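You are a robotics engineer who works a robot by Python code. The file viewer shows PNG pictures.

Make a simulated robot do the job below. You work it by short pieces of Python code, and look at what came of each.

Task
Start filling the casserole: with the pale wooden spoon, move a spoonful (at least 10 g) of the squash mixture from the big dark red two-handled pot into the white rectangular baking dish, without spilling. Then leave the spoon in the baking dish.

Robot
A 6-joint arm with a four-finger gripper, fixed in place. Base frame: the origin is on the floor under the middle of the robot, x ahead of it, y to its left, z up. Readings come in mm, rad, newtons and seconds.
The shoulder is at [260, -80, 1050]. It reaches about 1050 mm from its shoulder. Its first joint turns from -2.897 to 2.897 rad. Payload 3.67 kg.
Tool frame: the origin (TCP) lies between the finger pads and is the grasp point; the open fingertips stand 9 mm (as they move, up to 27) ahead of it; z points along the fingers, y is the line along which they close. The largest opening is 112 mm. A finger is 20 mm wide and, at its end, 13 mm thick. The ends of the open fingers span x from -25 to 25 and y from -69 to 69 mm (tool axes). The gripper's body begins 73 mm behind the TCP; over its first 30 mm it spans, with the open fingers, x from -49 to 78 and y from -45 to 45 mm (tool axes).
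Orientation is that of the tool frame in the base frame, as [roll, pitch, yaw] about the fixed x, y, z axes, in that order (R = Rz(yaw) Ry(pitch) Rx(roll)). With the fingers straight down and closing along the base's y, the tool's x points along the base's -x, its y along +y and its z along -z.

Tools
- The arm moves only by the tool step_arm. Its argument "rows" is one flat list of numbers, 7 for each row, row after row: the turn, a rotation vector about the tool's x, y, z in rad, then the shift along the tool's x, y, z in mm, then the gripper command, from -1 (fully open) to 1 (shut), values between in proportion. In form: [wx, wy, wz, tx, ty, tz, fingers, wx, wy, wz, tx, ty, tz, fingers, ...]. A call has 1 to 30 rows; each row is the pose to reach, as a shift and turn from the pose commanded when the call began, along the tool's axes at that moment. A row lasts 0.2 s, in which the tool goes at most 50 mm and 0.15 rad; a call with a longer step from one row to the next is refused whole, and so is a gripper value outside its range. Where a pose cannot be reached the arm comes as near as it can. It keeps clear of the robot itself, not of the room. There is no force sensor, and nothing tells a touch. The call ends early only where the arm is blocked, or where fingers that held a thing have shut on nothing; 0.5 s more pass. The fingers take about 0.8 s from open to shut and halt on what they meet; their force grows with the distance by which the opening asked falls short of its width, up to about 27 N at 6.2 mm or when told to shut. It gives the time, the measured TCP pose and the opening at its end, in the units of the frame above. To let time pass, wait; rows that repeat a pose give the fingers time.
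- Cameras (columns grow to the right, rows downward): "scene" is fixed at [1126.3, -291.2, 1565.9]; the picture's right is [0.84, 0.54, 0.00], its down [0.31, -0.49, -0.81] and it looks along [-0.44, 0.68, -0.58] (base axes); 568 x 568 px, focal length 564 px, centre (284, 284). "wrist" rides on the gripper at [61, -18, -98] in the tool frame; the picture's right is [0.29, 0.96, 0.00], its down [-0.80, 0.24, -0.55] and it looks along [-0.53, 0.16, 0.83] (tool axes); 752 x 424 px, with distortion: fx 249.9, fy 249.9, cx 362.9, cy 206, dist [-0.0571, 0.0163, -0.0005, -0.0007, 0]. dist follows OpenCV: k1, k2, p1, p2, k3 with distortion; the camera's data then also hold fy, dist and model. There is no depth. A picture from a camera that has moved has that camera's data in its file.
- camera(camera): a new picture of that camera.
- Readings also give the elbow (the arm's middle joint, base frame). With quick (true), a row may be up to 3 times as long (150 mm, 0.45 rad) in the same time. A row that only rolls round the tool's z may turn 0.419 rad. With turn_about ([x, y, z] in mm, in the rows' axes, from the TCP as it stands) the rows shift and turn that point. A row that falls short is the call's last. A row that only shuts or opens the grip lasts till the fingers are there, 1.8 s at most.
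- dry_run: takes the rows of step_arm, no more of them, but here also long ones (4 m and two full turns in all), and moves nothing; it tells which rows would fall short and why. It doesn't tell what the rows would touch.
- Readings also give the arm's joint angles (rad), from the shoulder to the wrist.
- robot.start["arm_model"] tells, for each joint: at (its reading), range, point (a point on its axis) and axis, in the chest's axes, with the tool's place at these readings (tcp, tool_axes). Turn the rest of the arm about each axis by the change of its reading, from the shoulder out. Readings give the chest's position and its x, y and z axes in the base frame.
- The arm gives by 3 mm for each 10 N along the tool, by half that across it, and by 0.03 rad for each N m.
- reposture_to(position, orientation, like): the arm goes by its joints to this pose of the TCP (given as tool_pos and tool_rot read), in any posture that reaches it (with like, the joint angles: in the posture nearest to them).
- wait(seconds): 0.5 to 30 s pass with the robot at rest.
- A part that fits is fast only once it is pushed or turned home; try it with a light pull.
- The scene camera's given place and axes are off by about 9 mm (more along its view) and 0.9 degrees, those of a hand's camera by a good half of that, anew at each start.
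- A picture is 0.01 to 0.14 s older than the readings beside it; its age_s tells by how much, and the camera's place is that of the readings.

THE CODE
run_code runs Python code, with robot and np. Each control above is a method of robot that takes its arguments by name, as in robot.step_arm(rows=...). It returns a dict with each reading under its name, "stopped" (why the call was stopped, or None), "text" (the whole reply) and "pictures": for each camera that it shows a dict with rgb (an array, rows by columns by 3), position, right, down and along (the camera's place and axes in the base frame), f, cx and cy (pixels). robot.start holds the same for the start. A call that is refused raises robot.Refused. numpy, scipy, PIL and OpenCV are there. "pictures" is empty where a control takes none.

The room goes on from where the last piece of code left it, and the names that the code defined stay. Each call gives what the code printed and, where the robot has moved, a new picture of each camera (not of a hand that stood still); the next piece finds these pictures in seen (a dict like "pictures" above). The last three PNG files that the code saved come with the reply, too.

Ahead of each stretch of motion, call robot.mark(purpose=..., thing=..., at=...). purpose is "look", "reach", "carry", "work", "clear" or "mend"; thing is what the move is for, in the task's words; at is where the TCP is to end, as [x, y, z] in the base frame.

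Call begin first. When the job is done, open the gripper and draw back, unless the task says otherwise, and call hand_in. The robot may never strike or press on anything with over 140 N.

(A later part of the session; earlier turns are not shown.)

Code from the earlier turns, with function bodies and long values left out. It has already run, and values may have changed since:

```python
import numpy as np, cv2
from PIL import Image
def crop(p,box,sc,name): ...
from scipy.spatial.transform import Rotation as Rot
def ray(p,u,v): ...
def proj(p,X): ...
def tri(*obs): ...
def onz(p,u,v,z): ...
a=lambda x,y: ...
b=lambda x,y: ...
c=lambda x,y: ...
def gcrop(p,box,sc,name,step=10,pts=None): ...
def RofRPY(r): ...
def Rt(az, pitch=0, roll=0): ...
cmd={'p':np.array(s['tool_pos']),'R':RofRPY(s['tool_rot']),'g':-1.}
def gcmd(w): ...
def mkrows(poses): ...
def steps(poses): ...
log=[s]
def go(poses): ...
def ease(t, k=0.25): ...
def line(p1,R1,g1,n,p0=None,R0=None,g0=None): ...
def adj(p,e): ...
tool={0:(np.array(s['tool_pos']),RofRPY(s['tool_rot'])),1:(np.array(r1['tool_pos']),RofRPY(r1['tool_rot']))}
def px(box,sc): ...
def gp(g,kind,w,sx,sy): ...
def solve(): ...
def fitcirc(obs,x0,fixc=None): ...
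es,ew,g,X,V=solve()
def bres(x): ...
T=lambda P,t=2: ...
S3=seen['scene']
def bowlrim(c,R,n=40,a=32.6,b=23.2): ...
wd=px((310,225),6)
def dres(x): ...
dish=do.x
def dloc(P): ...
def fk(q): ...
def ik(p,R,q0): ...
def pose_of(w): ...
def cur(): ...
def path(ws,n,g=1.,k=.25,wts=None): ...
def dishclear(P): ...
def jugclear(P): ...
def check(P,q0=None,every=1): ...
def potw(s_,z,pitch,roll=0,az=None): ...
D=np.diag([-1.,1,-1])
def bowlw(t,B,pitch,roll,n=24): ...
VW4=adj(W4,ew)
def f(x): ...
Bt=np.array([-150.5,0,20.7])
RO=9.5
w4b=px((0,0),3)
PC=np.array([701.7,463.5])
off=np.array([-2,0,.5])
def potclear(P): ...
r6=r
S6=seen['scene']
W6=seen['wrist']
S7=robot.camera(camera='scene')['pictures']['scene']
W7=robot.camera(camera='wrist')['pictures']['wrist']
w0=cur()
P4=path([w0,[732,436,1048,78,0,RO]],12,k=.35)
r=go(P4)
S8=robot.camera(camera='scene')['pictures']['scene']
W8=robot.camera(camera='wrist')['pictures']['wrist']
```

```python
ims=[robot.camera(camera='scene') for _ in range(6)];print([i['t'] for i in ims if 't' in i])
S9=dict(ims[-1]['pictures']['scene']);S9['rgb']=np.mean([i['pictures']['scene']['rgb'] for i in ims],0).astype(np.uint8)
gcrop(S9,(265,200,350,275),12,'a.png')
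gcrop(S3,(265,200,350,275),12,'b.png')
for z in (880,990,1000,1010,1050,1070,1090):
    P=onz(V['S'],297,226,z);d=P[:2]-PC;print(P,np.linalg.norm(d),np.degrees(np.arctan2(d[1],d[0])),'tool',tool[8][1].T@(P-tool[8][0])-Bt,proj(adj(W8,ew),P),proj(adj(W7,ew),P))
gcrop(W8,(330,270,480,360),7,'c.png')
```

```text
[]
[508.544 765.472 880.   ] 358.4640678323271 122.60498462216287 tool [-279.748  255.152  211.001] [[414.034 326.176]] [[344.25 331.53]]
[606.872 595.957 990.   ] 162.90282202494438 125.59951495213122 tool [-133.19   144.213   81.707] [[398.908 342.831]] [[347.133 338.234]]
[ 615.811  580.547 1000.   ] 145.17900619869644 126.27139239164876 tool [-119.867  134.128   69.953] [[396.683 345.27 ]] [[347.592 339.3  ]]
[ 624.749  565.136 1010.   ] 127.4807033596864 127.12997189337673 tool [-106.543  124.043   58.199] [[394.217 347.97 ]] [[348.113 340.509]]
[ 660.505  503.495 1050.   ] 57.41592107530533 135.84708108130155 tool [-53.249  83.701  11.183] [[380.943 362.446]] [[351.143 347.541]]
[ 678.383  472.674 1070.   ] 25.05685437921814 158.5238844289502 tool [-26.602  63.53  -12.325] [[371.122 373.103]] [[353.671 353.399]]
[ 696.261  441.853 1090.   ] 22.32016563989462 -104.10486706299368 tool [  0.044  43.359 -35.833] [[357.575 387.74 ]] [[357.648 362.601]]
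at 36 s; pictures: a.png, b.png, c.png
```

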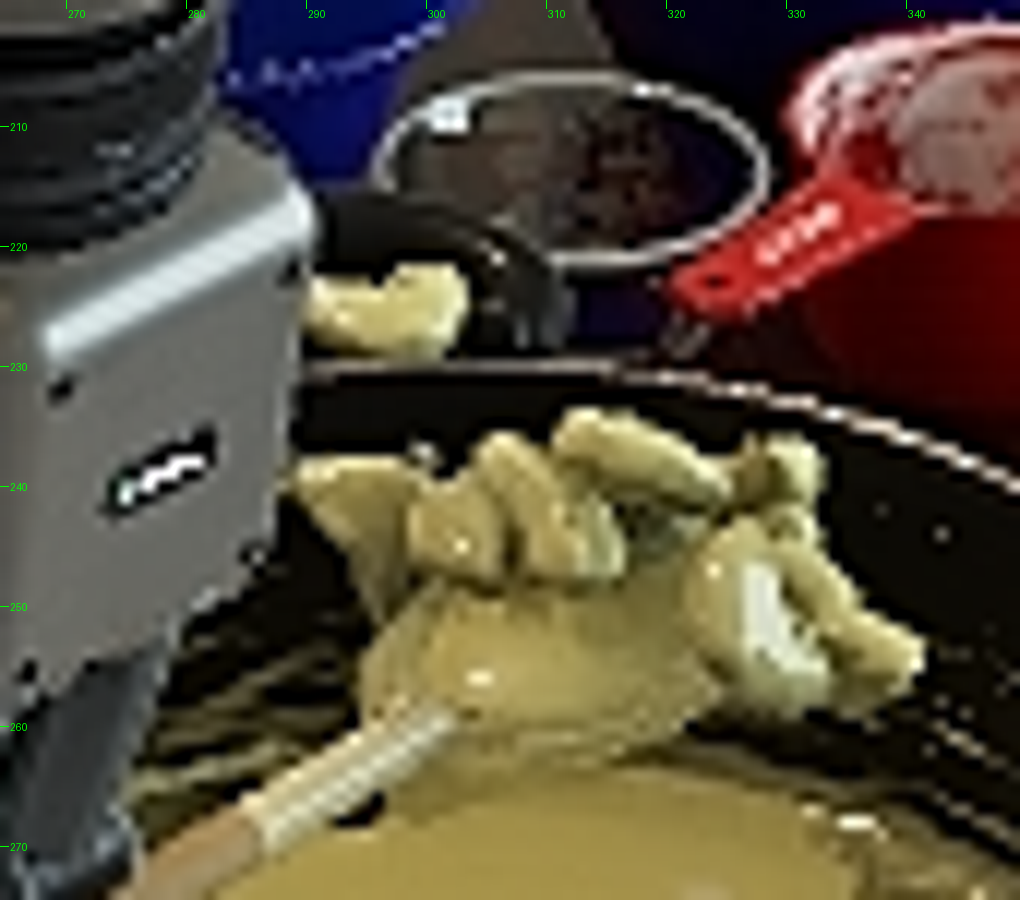

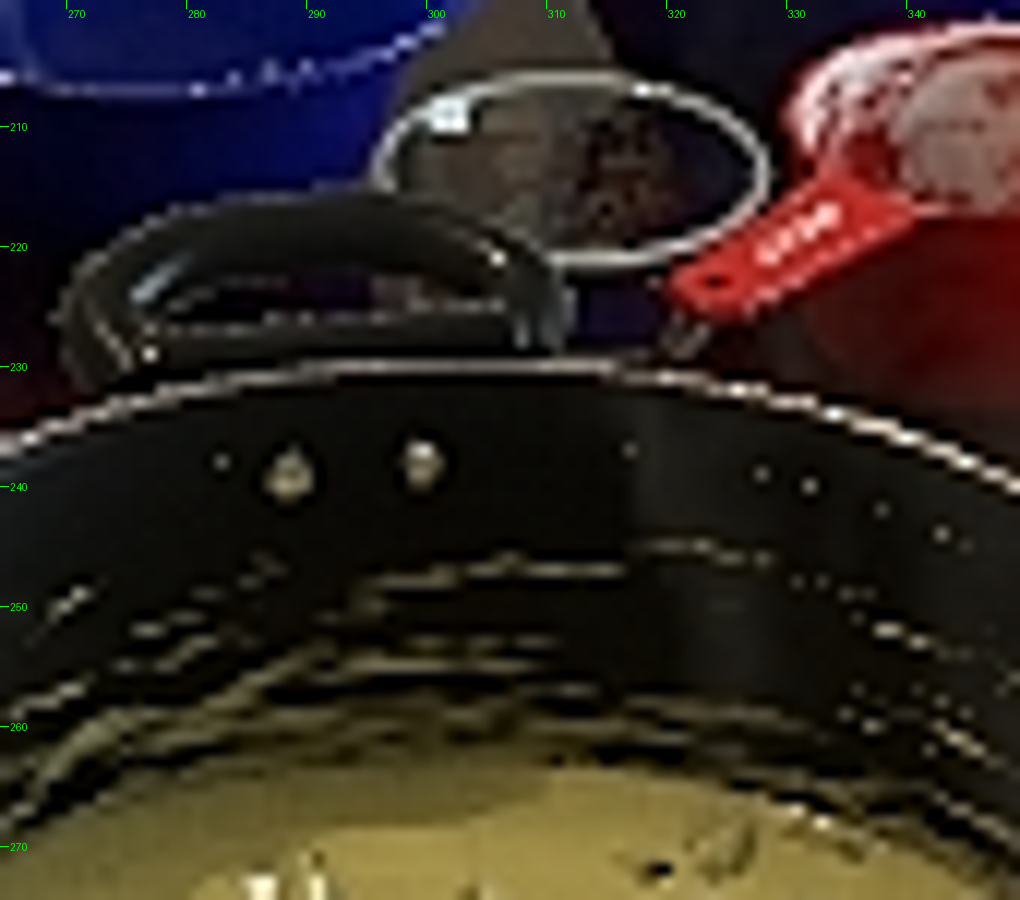

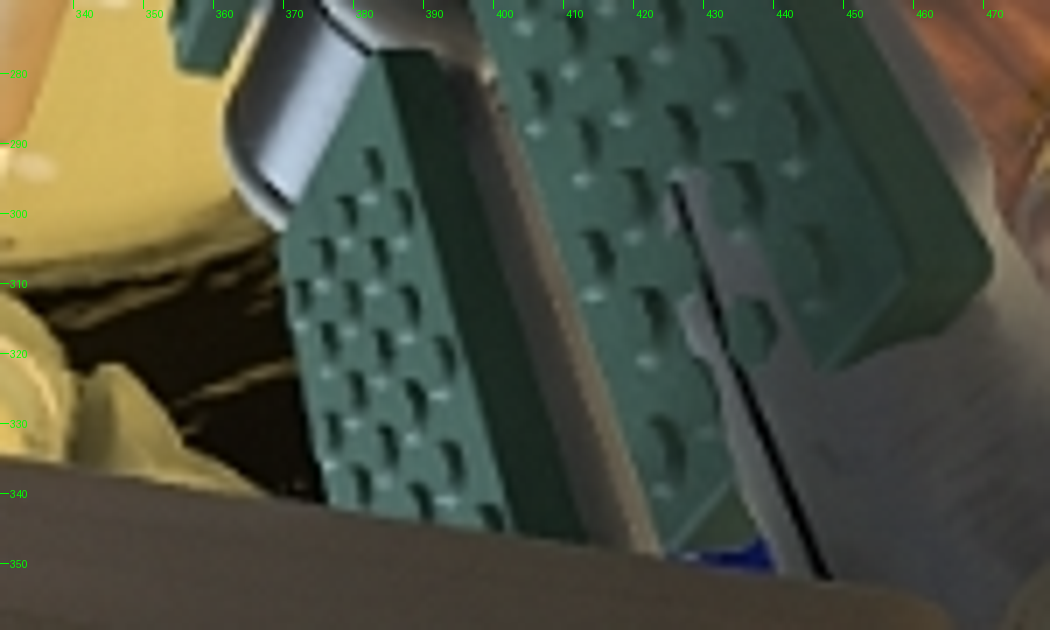

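```python
S10=robot.camera(camera='scene')['pictures']['scene'];W10=robot.camera(camera='wrist')['pictures']['wrist']
def side(ps,box,sc,name):
    ims=[Image.fromarray(p['rgb']).crop(box) for p in ps];ims=[i.resize((i.width*sc,i.height*sc),Image.BICUBIC) for i in ims]
    n=2;W_,H_=ims[0].size;o=Image.new('RGB',(W_*n,H_*((len(ims)+1)//2)))
    for k,i in enumerate(ims):o.paste(i,(W_*(k%2),H_*(k//2)))
    o.save(name)
side([W6,W7,W8,W10],(288,300,378,345),8,'a.png')
side([S8,S10],(283,215,348,275),11,'b.png')
def dw(x,y,z,az,pitch,roll):
    return list(dish[:2]+Rot.from_euler('z',dish[3],degrees=True).apply([x,y,0])[:2])+[z,az,pitch,roll]
w0=cur();print(dloc(w0[:3]))
P5=path([w0,dw(-15,160,1040,78,0,RO),dw(10,70,1005,78,0,RO),dw(22,5,975,78,0,RO)],20,k=.3)
print(steps(P5));q=check(P5,every=2)
```

```text
[[ -54.539  272.501 1048.   ]]
(np.float64(21.26633350060337), 5.756874110592116e-16)
0 [ 734.  435. 1048.] tcp [ 706.  287. 1068.] [-0.75  0.49  0.    1.44  0.14  1.31 -0.65] 3e-26 pot 35 47 dish 142 134 jug 284
2 [ 746.  429. 1048.] tcp [ 718.  281. 1068.] [-0.73  0.51  0.    1.41  0.14  1.32 -0.67] 1e-26 pot 35 50 dish 133 125 jug 272
4 [ 771.  415. 1047.] tcp [ 743.  267. 1067.] [-0.68  0.54  0.    1.36  0.13  1.35 -0.71] 5e-27 pot 35 60 dish 116 111 jug 249
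6 [ 806.  396. 1044.] tcp [ 778.  248. 1064.] [-0.63  0.59  0.    1.28  0.13  1.38 -0.77] 3e-26 pot 28 81 dish 99 97 jug 213
8 [ 841.  375. 1039.] tcp [ 813.  227. 1060.] [-0.57  0.65  0.    1.2   0.12  1.42 -0.82] 7e-26 pot 35 109 dish 91 92 jug 176
10 [ 874.  354. 1027.] tcp [ 846.  206. 1047.] [-0.52  0.71  0.    1.11  0.11  1.44 -0.87] 4e-26 pot 61 140 dish 79 79 jug 138
12 [ 906.  333. 1009.] tcp [ 878.  185. 1030.] [-0.47  0.79  0.    1.02  0.1   1.46 -0.91] 4e-26 pot 96 173 dish 61 61 jug 99
14 [936. 311. 993.] tcp [ 908.  163. 1014.] [-0.42  0.86  0.    0.93  0.1   1.49 -0.95] 2e-26 pot 132 202 dish 44 47 jug 61
16 [956. 295. 982.] tcp [ 928.  147. 1002.] [-0.39  0.91  0.    0.85  0.09  1.51 -0.98] 3e-26 pot 157 220 dish 33 35 jug 36
18 [965. 287. 976.] tcp [937. 139. 996.] [-0.38  0.94  0.    0.81  0.09  1.52 -0.99] 3e-26 pot 170 230 dish 28 29 jug 24
19 [966. 286. 975.] tcp [938. 138. 995.] [-0.38  0.95  0.    0.81  0.09  1.53 -1.  ] 1e-25 pot 171 231 dish 27 27 jug 23
at 38 s; pictures: a.png, b.png
```

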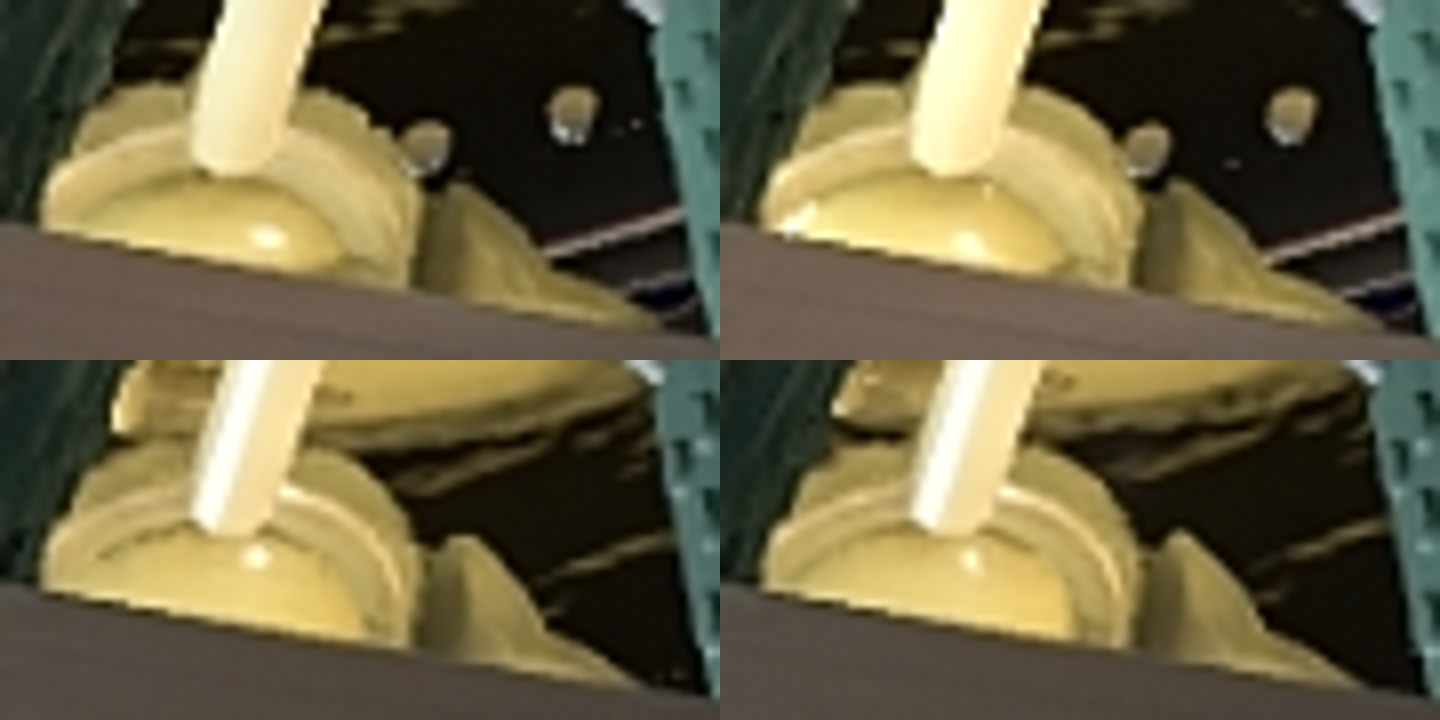

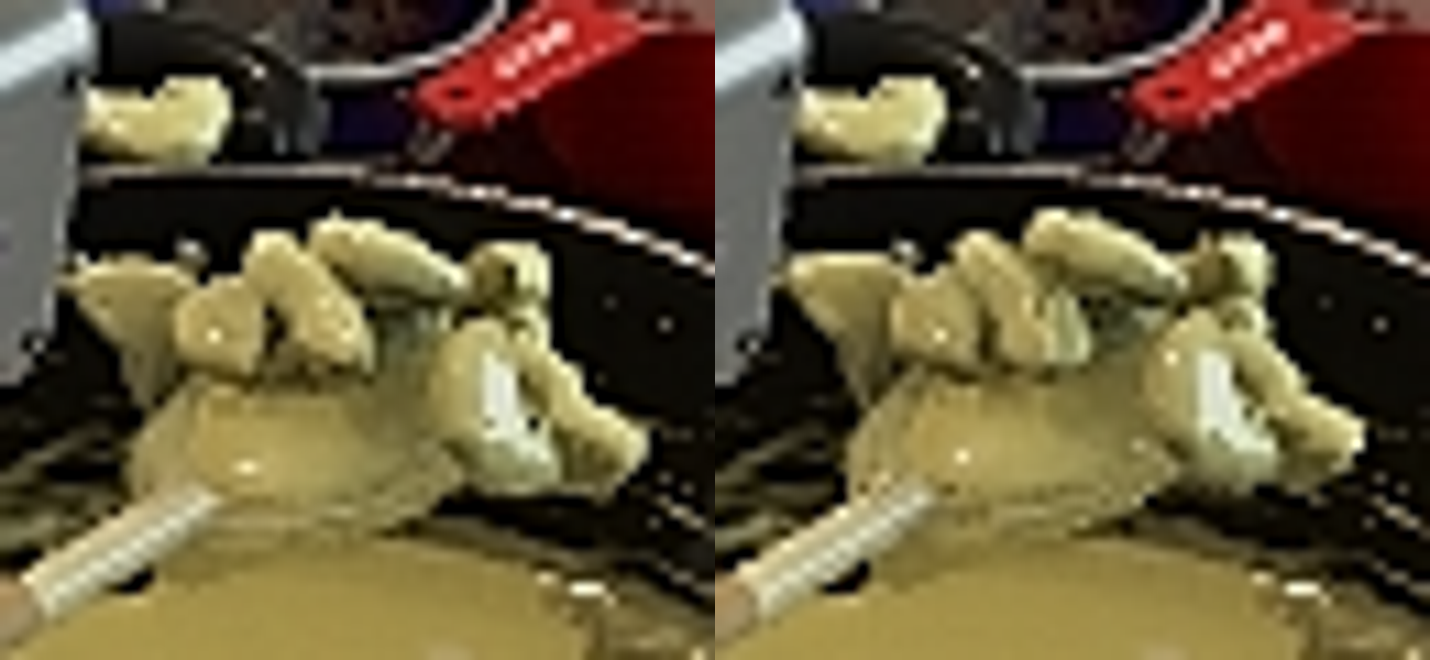

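```python
w0=cur();wd_=dw(12,0,985,72,0,RO)
P5=path([w0,dw(-24,150,1042,75,0,RO),dw(-4,65,1015,73.3,0,RO),wd_],22,k=.3)
print(steps(P5));q=check(P5,every=3)
P6=path([wd_,dw(12,0,962,72,20,-35),dw(12,-3,942,72,33,-90)],20)
check(P6,q,every=2)
d=robot.dry_run(rows=mkrows(P5));print(d['text'])
assert 'every row' in d['text']
robot.mark(purpose='carry',thing='spoonful of squash mixture',at=[float(x) for x in (P5[-1][0]+off)])
r=go(P5)
def snap(i):
    tool[i]=(np.array(log[-1]['tool_pos']),RofRPY(log[-1]['tool_rot']))
    return robot.camera(camera='scene')['pictures']['scene'],robot.camera(camera='wrist')['pictures']['wrist']
S11,W11=snap(11)
gcrop(S11,(230,195,500,470),4,'a.png',step=20)
```

```text
(np.float64(18.418560680952787), 0.0076581393107820585)
0 [ 733.  435. 1048.] tcp [ 705.  287. 1068.] [-0.75  0.49  0.    1.44  0.14  1.31 -0.65] 1e-26 pot 35 47 dish 143 134 jug 284
3 [ 751.  423. 1048.] tcp [ 722.  275. 1068.] [-0.72  0.5   0.    1.41  0.14  1.32 -0.67] 1e-27 pot 36 54 dish 130 123 jug 269
6 [ 790.  396. 1046.] tcp [ 758.  249. 1066.] [-0.65  0.54  0.    1.35  0.13  1.35 -0.72] 1e-26 pot 31 76 dish 108 102 jug 232
9 [ 836.  364. 1042.] tcp [ 801.  218. 1062.] [-0.57  0.6   0.    1.27  0.12  1.39 -0.77] 1e-26 pot 39 113 dish 95 94 jug 187
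12 [ 881.  333. 1028.] tcp [ 842.  187. 1048.] [-0.49  0.68  0.    1.17  0.12  1.41 -0.82] 3e-26 pot 78 155 dish 79 82 jug 136
15 [ 924.  302. 1007.] tcp [ 883.  157. 1027.] [-0.43  0.77  0.    1.07  0.11  1.43 -0.87] 5e-26 pot 128 199 dish 59 60 jug 86
18 [953. 282. 991.] tcp [ 910.  138. 1011.] [-0.39  0.84  0.    0.98  0.11  1.45 -0.89] 3e-26 pot 163 222 dish 42 44 jug 52
21 [962. 276. 985.] tcp [ 919.  132. 1005.] [-0.37  0.86  0.    0.95  0.11  1.46 -0.9 ] 3e-26 pot 174 230 dish 37 38 jug 42
0 [962. 276. 985.] tcp [ 919.  132. 1006.] [-0.38  0.86  0.    0.96  0.1   1.45 -0.9 ] 3e-26 pot 174 229 dish 37 39 jug 42
2 [962. 276. 982.] tcp [ 917.  133. 1010.] [-0.41  0.81  0.    1.04  0.01  1.38 -0.85] 2e-26 pot 175 219 dish 42 43 jug 47
4 [962. 276. 976.] tcp [ 915.  138. 1018.] [-0.48  0.74  0.    1.19 -0.19  1.24 -0.72] 5e-27 pot 175 200 dish 52 52 jug 46
6 [962. 276. 969.] tcp [ 912.  144. 1025.] [-0.56  0.68  0.    1.38 -0.46  1.1  -0.53] 1e-26 pot 177 178 dish 60 56 jug 45
8 [962. 276. 963.] tcp [ 910.  149. 1029.] [-0.61  0.63  0.    1.57 -0.78  0.99 -0.28] 6e-26 pot 181 149 dish 64 58 jug 47
10 [962. 276. 958.] tcp [ 907.  154. 1030.] [-0.65  0.61  0.    1.75 -1.15  0.95  0.01] 4e-26 pot 185 120 dish 59 60 jug 50
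12 [963. 275. 952.] tcp [ 906.  158. 1030.] [-0.65  0.61  0.    1.89 -1.53  0.99  0.3 ] 5e-26 pot 189 99 dish 51 61 jug 53
14 [963. 275. 947.] tcp [ 905.  160. 1028.] [-0.62  0.63  0.    2.   -1.87  1.11  0.53] 4e-26 pot 192 65 dish 44 44 jug 54
16 [964. 274. 944.] tcp [ 905.  160. 1026.] [-0.58  0.68  0.    2.06 -2.11  1.26  0.67] 1e-26 pot 192 55 dish 40 26 jug 53
18 [964. 274. 942.] tcp [ 906.  160. 1024.] [-0.56  0.7   0.    2.09 -2.23  1.34  0.72] 5e-26 pot 191 60 dish 38 18 jug 53
19 [964. 274. 942.] tcp [ 906.  160. 1024.] [-0.56  0.71  0.    2.09 -2.24  1.35  0.73] 1e-26 pot 191 61 dish 38 17 jug 53
every row is in reach
t: 42.7
tool_pos: [919.4, 129.4, 1005.0]
tool_rot: [2.977, 0.001, -1.881]
width: 10.8
joint angles: [-0.372, 0.852, 0.0, 0.96, 0.106, 1.457, -0.909]
elbow: [582.6, 44.3, 1297.5]
joints allow a turn about the tool's z of: [3.84, -2.094]
chest position: [262.2, -0.3, 1048.3]
chest axes: [[1.0, 0.0, -0.0019], [0.0, 1.0, -0.0003], [0.0019, 0.0003, 1.0]]
stopped None err [-1.583 -2.182  0.084] [ 0.001 -0.001  0.004]
at 43 s; pictures: scene, wrist, a.png
```

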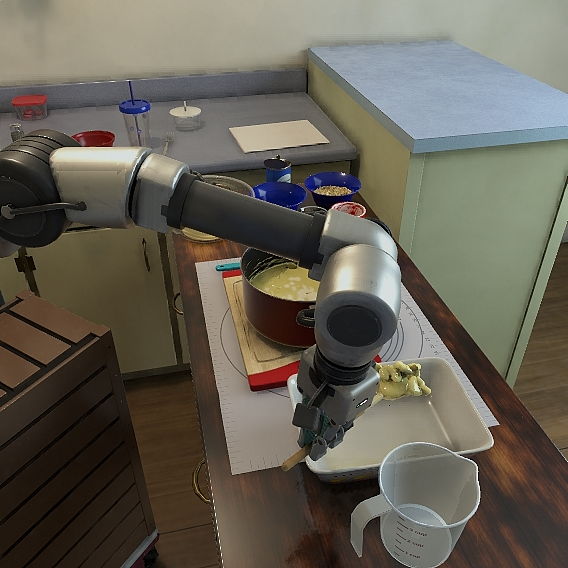

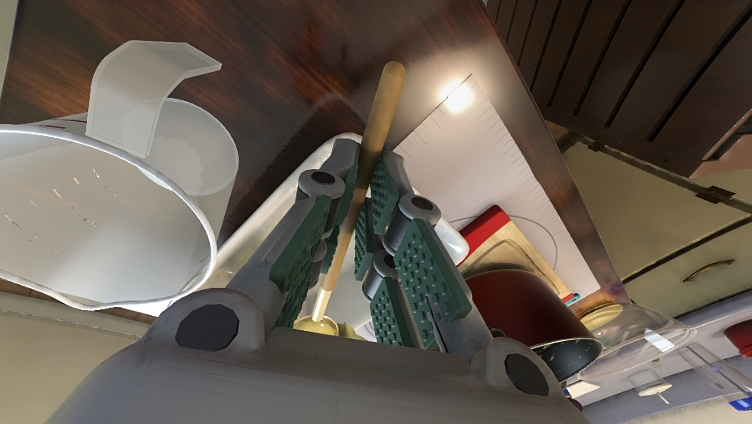

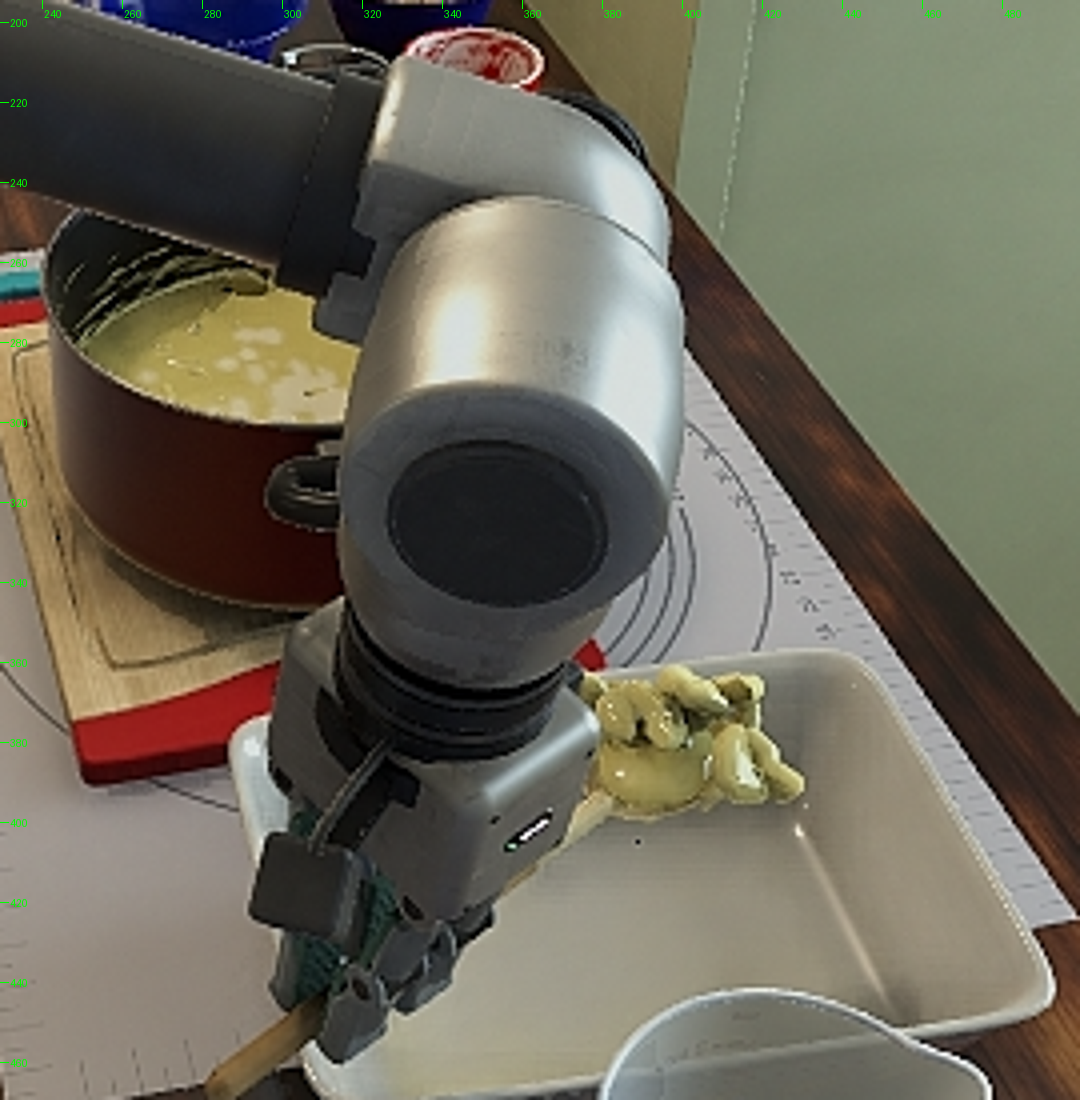

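```python
off=np.array([-1.6,-1.5,.5])
def armcheck(P,q0=None,every=2):
    q=np.array(log[-1]['joint angles'] if q0 is None else q0);m=1e9
    for i,(p,R,_) in enumerate(P):
        q,_c=ik(p+off,R,q);_,_,pts=fk(q);wr=pts[4];fa=wr-pts[3];fa/=np.linalg.norm(fa);ax=np.cross(fa,R[:,2]);ax/=np.linalg.norm(ax)
        A=np.array([wr+ax*k for k in(-60,0,60)]+[wr-fa*k for k in (80,160,260)]+[wr-fa*70+ax*40,wr+R[:,2]*40-ax*50])
        c_=[potclear(A).min()-55,dishclear(A).min()-55,jugclear(A).min()-55,A[:,2].min()-55-885];m=min(m,min(c_))
        if i%every==0 or i==len(P)-1:print(i,wr.round(),np.round(c_))
    return m
w0=cur()
P6=path([w0,dw(12,-3,963,72,21,-35),dw(12,-8,946,72,35,-88)],22)
print(steps(P6));check(P6,every=3);m=armcheck(P6,every=3)
d=robot.dry_run(rows=mkrows(P6));print(d['text'])
if m>25 and 'every row' in d['text']:
    robot.mark(purpose='work',thing='squash mixture into the baking dish',at=[float(x) for x in (P6[-1][0]+off)])
    r=go(P6);S12,W12=snap(12)
    gcrop(S12,(230,195,500,470),4,'a.png',step=20)
```

```text
(np.float64(4.911416196700441), 0.1105060673067712)
0 [963. 274. 985.] tcp [ 919.  130. 1006.] [-0.37  0.86  0.    0.96  0.1   1.45 -0.9 ] 6e-27 pot 176 230 dish 37 38 jug 42
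3 [963. 274. 980.] tcp [ 917.  133. 1013.] [-0.43  0.8   0.    1.07 -0.04  1.35 -0.82] 2e-26 pot 176 216 dish 45 45 jug 46
6 [963. 274. 972.] tcp [ 914.  140. 1025.] [-0.53  0.7   0.    1.3  -0.36  1.16 -0.6 ] 1e-26 pot 179 187 dish 58 56 jug 44
9 [964. 274. 964.] tcp [ 912.  148. 1032.] [-0.61  0.64  0.    1.54 -0.78  1.01 -0.3 ] 1e-26 pot 183 152 dish 65 60 jug 45
12 [965. 273. 958.] tcp [ 910.  154. 1035.] [-0.65  0.61  0.    1.77 -1.26  0.97  0.07] 4e-26 pot 190 116 dish 57 64 jug 50
15 [966. 272. 951.] tcp [ 909.  158. 1035.] [-0.63  0.62  0.    1.95 -1.74  1.07  0.4 ] 4e-26 pot 196 78 dish 48 57 jug 51
18 [967. 270. 947.] tcp [ 910.  159. 1034.] [-0.58  0.66  0.    2.05 -2.09  1.24  0.6 ] 4e-27 pot 197 58 dish 43 34 jug 50
21 [968. 270. 946.] tcp [ 910.  159. 1033.] [-0.56  0.69  0.    2.07 -2.2   1.31  0.65] 4e-27 pot 196 61 dish 42 27 jug 50
0 [ 955.  120. 1240.] [293. 209. 155. 257.]
3 [ 929.  149. 1249.] [265. 218. 170. 272.]
6 [ 874.  206. 1248.] [204. 232. 193. 286.]
9 [ 814.  252. 1221.] [138. 193. 208. 245.]
12 [ 759.  273. 1173.] [ 81. 151. 218. 187.]
15 [ 715.  270. 1112.] [ 61. 120. 223. 128.]
18 [ 691.  248. 1058.] [ 47. 101. 225.  82.]
21 [ 687.  237. 1040.] [ 33.  87. 224.  67.]
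every row is in reach
t: 50.7
tool_pos: [909.7, 160.4, 1033.6]
tool_rot: [-1.607, -0.61, -1.884]
width: 10.8
joint angles: [-0.564, 0.681, 0.0, 2.073, -2.197, 1.306, 0.649]
elbow: [512.4, 79.6, 1352.4]
joints allow a turn about the tool's z of: [2.269, -3.665]
chest position: [261.9, -0.1, 1048.4]
chest axes: [[1.0, 0.0, -0.0017], [0.0, 1.0, -0.0005], [0.0017, 0.0005, 1.0]]
stopped None err [-1.793 -0.413  1.185] [0.001 0.001 0.   ]
at 51 s; pictures: scene, wrist, a.png
```

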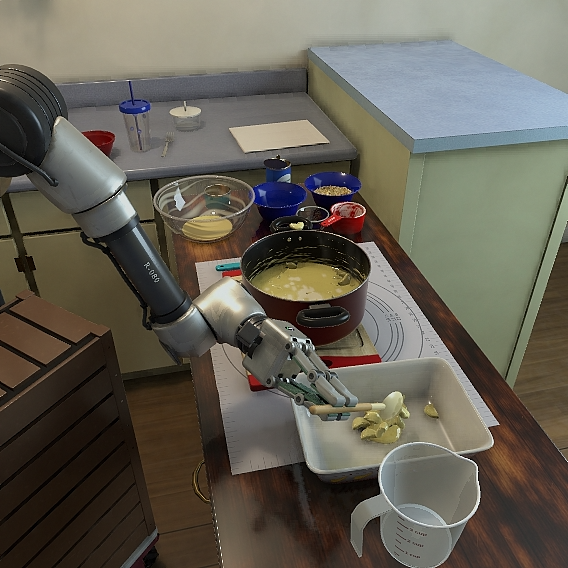

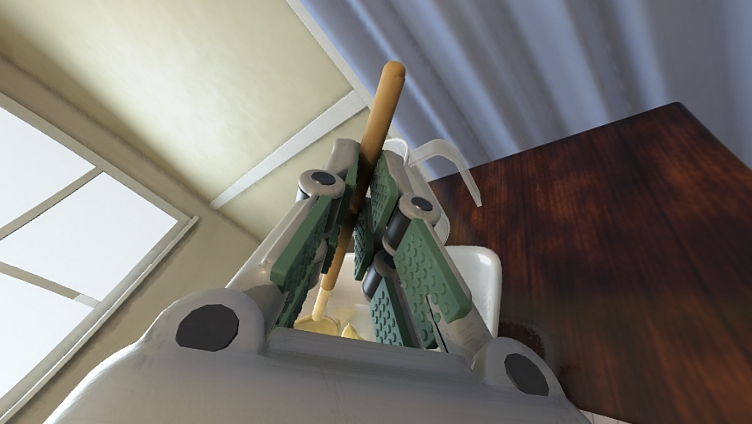

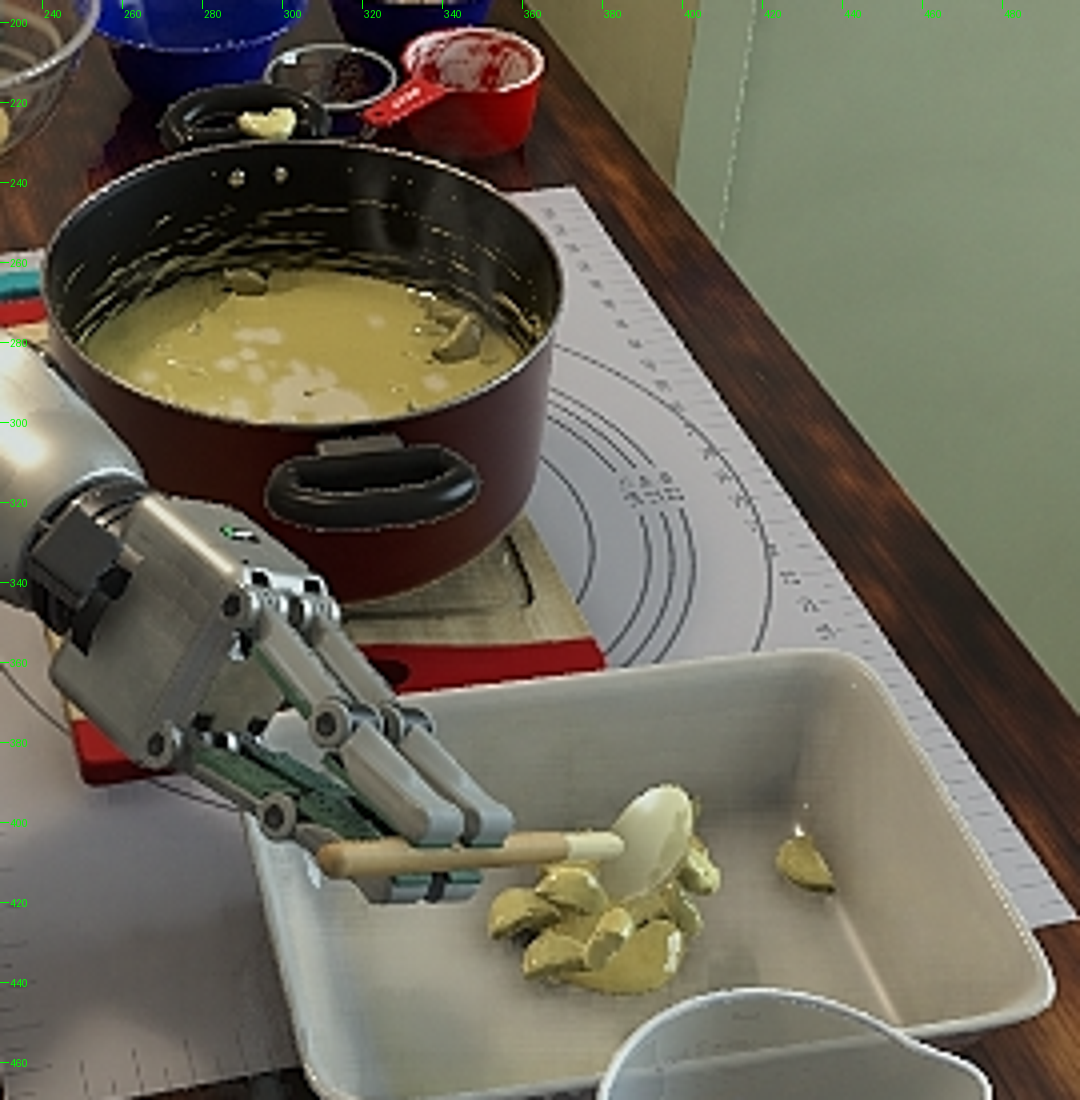

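```python
S13,W13=snap(13)
side([S12,S13],(340,380,445,450),7,'a.png')
side([W12,W13],(280,270,390,350),7,'b.png')
gcrop(S13,(262,205,322,245),16,'c.png')
print(robot.camera(camera='scene')['text'])
```

```text
taken
at 54 s; pictures: a.png, b.png, c.png
```

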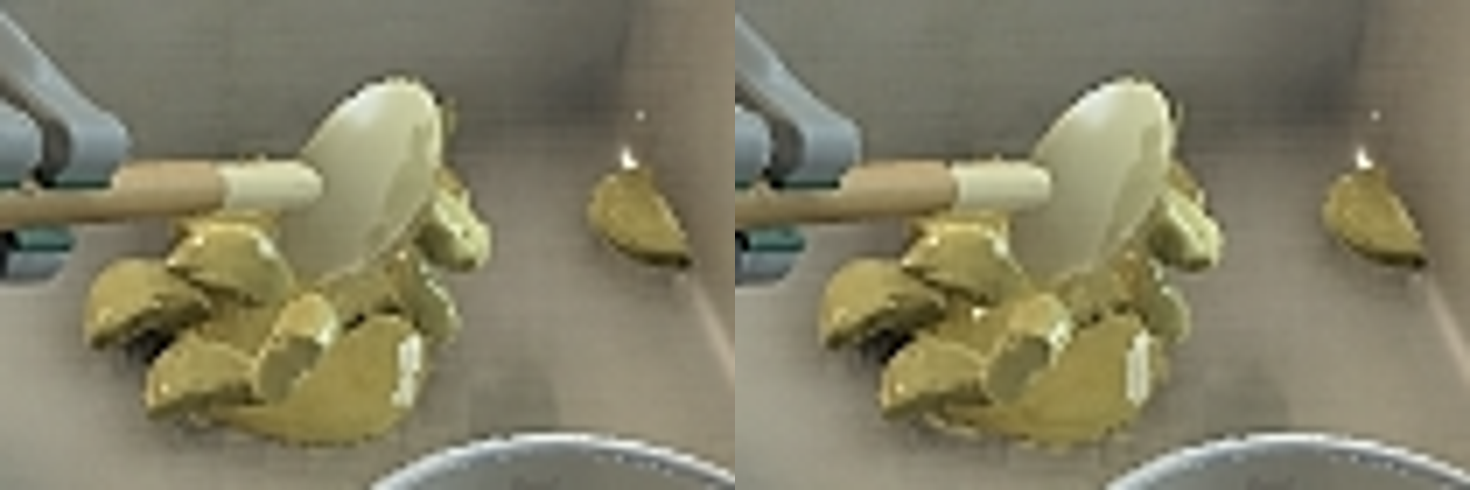

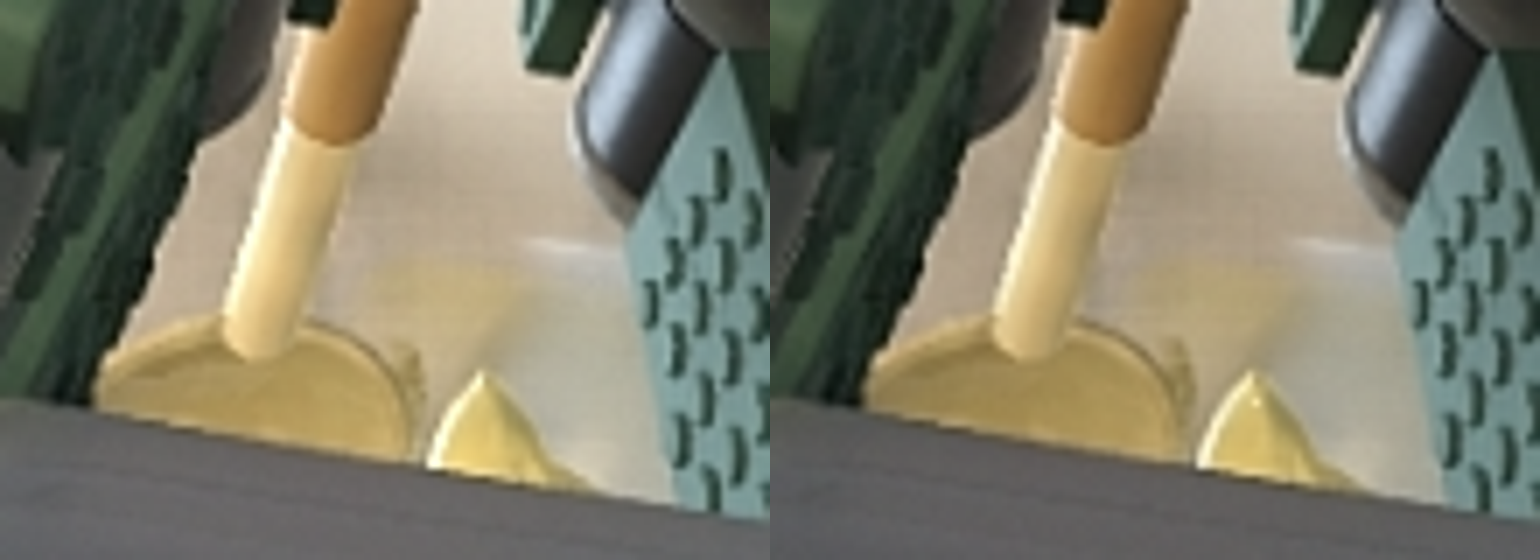

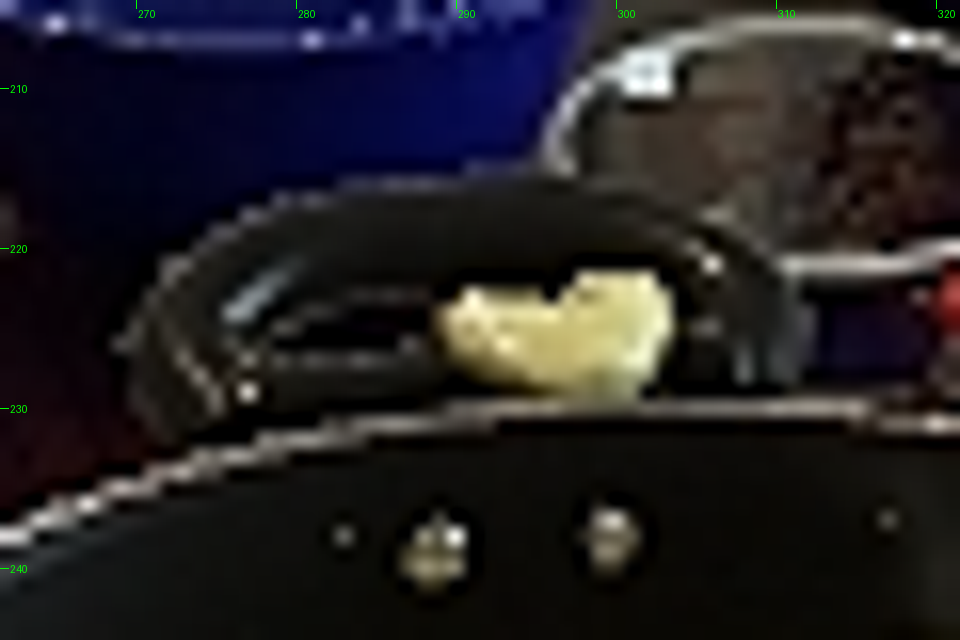

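```python
VW=adj(W13,ew)
for n,uv in dict(far=(431,410),a=(373,417),b=(360,423),c=(368,434),d=(382,429),e=(405,412),f=(401,423),puddle=(390,436)).items():
    P,e=tri((V['S'],*uv),(VW,350,332));Q=onz(V['S'],*uv,884)
    print(n,P,e,'floor',dloc(Q),proj(VW,Q))
print(dloc(tool[13][0]+tool[13][1]@Bt))
gcrop(S13,(340,380,445,450),11,'a.png')
```

```text
far [1004.262  289.3    908.835] [30.3, 30.3] floor [[ 94.18   31.343 884.   ]] [[297.255 376.596]]
a [946.712 237.509 943.215] [1.8, 1.8] floor [[ -2.497  32.985 884.   ]] [[351.835 412.795]]
b [936.42  225.212 947.251] [7.0, 7.0] floor [[-26.332  24.597 884.   ]] [[374.819 412.731]]
c [949.885 230.939 930.693] [10.5, 10.5] floor [[-20.238   1.403 884.   ]] [[378.92  379.736]]
d [961.989 244.408 924.424] [1.9, 1.9] floor [[  4.105   7.191 884.   ]] [[357.941 378.406]]
e [977.497 266.323 924.944] [17.9, 17.9] floor [[ 51.342  34.376 884.   ]] [[316.759 392.829]]
f [979.04  262.287 915.933] [9.5, 9.5] floor [[ 37.334  13.695 884.   ]] [[333.665 375.211]]
puddle [973.971 251.019 911.122] [3.0, 3.0] floor [[ 11.992  -8.049 884.   ]] [[358.408 359.293]]
[[ 12.583  -6.915 946.769]]
at 54 s; pictures: a.png
```

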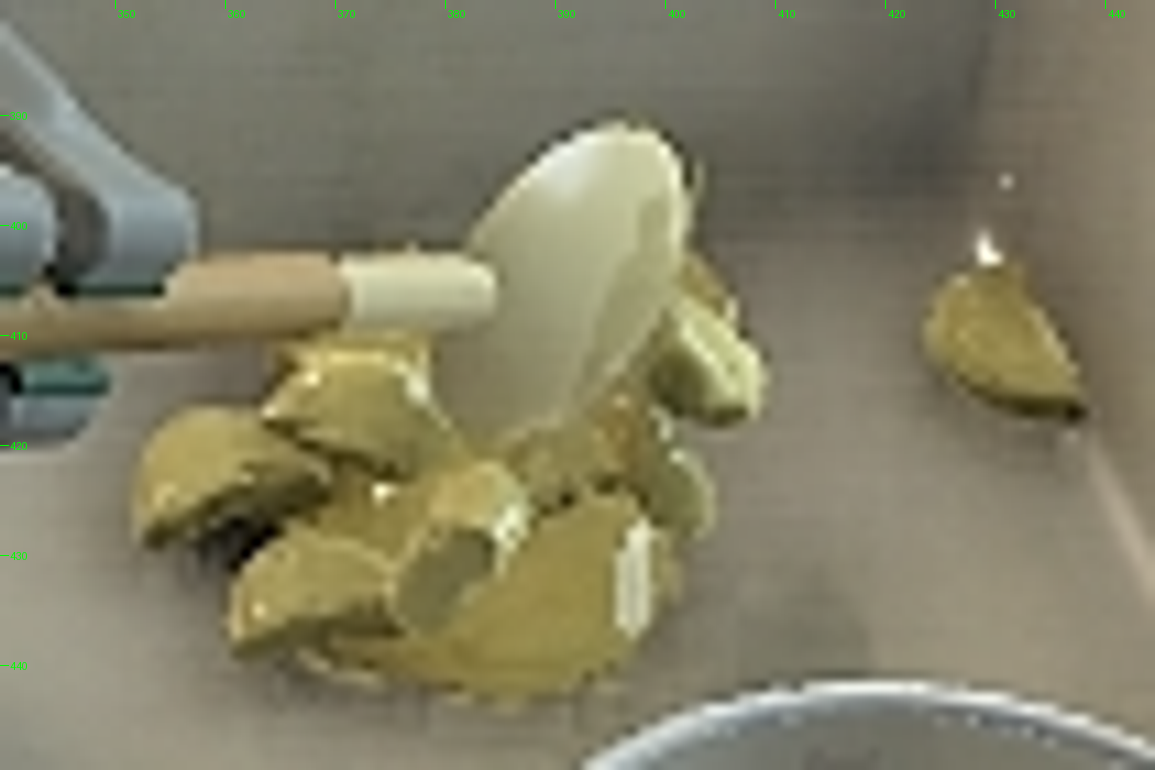

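```python
p0,R0=cmd['p'].copy(),cmd['R'].copy()
P7=[(p0+[0,0,h],R0,1.) for h in (20,40,-4,40,-4,0)]
r=robot.step_arm(rows=mkrows(P7),quick=True);log.append(r);print(r['text'])
S14,W14=snap(14)
gcrop(S14,(340,380,445,450),11,'a.png')
gcrop(W14,(280,270,390,350),8,'b.png')
```

```text
t: 55.6
tool_pos: [910.0, 158.7, 1035.6]
tool_rot: [-1.607, -0.61, -1.886]
width: 10.8
joint angles: [-0.562, 0.675, 0.0, 2.075, -2.199, 1.304, 0.649]
elbow: [511.5, 77.8, 1353.9]
joints allow a turn about the tool's z of: [2.269, -3.665]
chest position: [261.9, -0.1, 1048.4]
chest axes: [[1.0, 0.0, -0.0016], [0.0, 1.0, -0.0004], [0.0016, 0.0004, 1.0]]
at 56 s; pictures: scene, wrist, a.png, b.png
```

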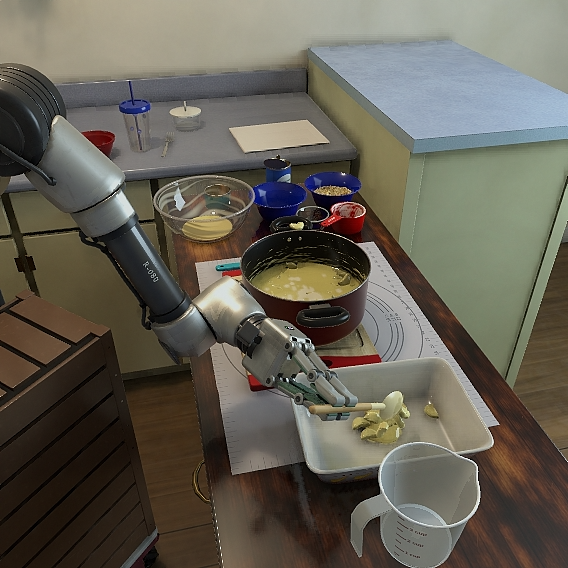

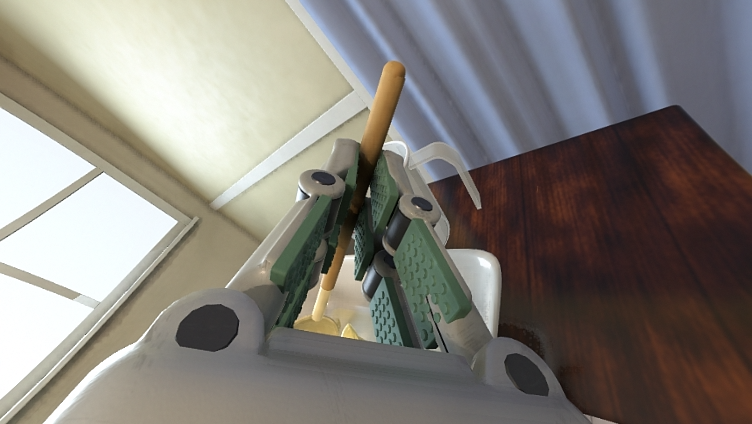

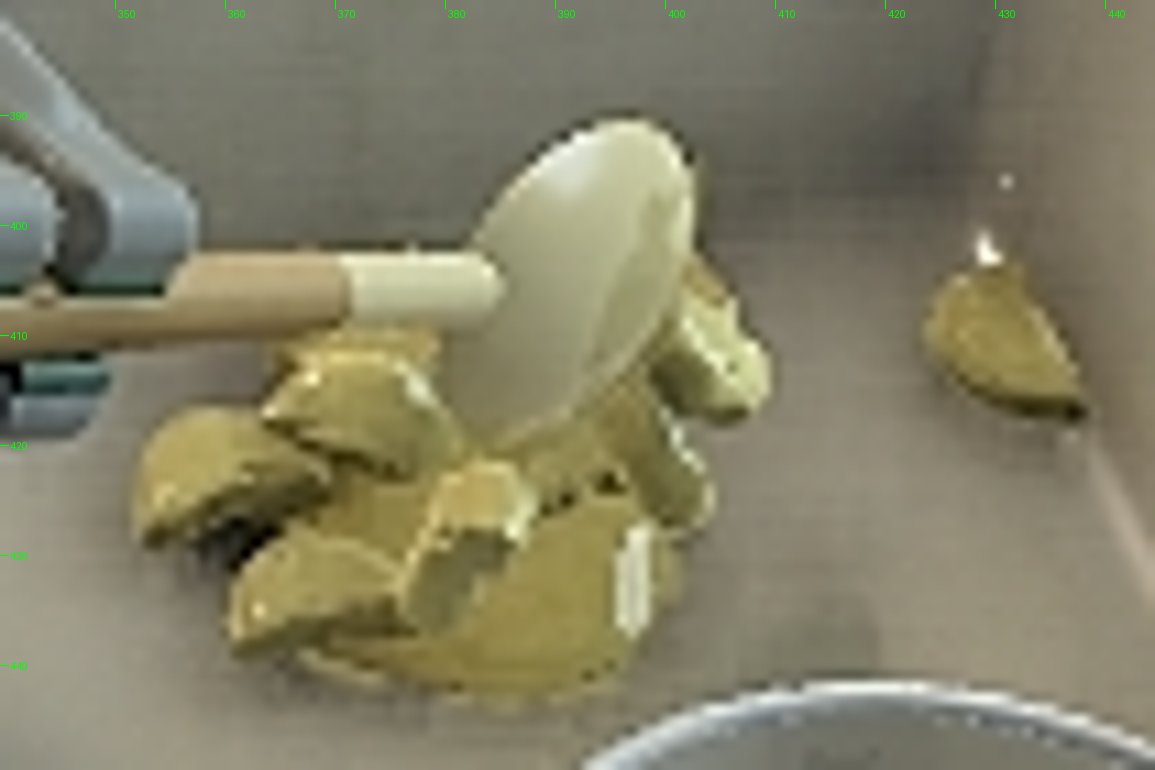

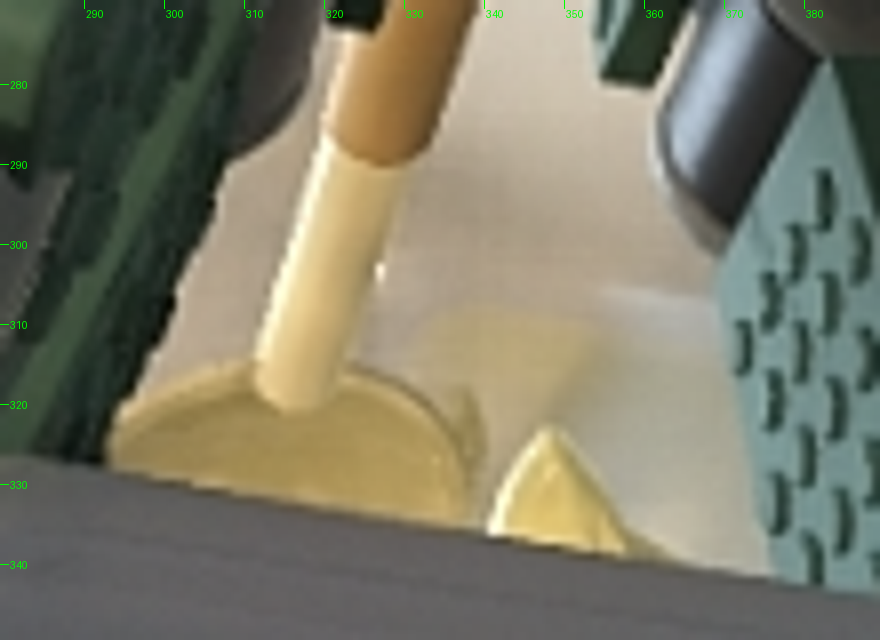

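```python
VW=adj(W14,ew)
print(dloc(tri((VW4,*w4b(275,228)),(V['W0'],*wd(440,482)))[0]))
for z in (874,878):
    print([dloc(onz(VW4,*w4b(*q),z))[0].round() for q in [(275,228),(700,97),(790,320),(500,150),(330,470),(235,209)]])
    print([dloc(onz(VW,*q,z))[0].round() for q in [(353,309),(333,309),(342,322)]])
p_,R_=tool[14];Rb_=R_@D@Rot.from_euler('YX',[-2,-9.5],degrees=True).as_matrix();c_=p_+R_@(Bt+[0,0,-3])
for n,uv in dict(e=(409,415),e2=(404,403),f=(403,427),d=(379,437),g=(390,425)).items():
    o_,d_=ray(V['S'],*uv);print(n,[(Rb_.T@(o_+d_*((c_+h*Rb_[:,2]-o_)@Rb_[:,2])/(d_@Rb_[:,2])-c_)).round() for h in (0,8)])
print([dloc(onz(V['S'],*q,880))[0].round() for q in [(364,410),(380,409),(401,431),(397,440),(385,443),(367,440),(352,428),(424,408),(438,417),(430,404)]])
gcrop(W8,(0,0,240,260),4,'a.png',step=20)
```

```text
[[ 92.005 -53.014 874.62 ]]
[array([ 92., -53., 874.]), array([-93., -53., 874.]), array([-92.,  56., 874.]), array([ -4., -57., 874.]), array([112.,  50., 874.]), array([103., -64., 874.])]
[array([ 64., -61., 874.]), array([103., -57., 874.]), array([ 74., -43., 874.])]
[array([ 90., -50., 878.]), array([-94., -50., 878.]), array([-93.,  58., 878.]), array([ -6., -53., 878.]), array([109.,  52., 878.]), array([100., -61., 878.])]
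[array([ 59., -60., 878.]), array([ 97., -56., 878.]), array([ 69., -42., 878.])]
e [array([69., 17.,  0.]), array([89., 22.,  8.])]
e2 [array([33., -4.,  0.]), array([52.,  0.,  8.])]
f [array([65., 38.,  0.]), array([85., 43.,  8.])]
d [array([-6., 50.,  0.]), array([12., 56.,  8.])]
g [array([15., 32.,  0.]), array([34., 37.,  8.])]
[array([-11.,  53., 880.]), array([ 15.,  51., 880.]), array([ 34.,   2., 880.]), array([ 22., -14., 880.]), array([  2., -17., 880.]), array([-24.,  -6., 880.]), array([-40.,  20., 880.]), array([ 87.,  41., 880.]), array([102.,  19., 880.]), array([ 99.,  47., 880.])]
at 56 s; pictures: a.png
```

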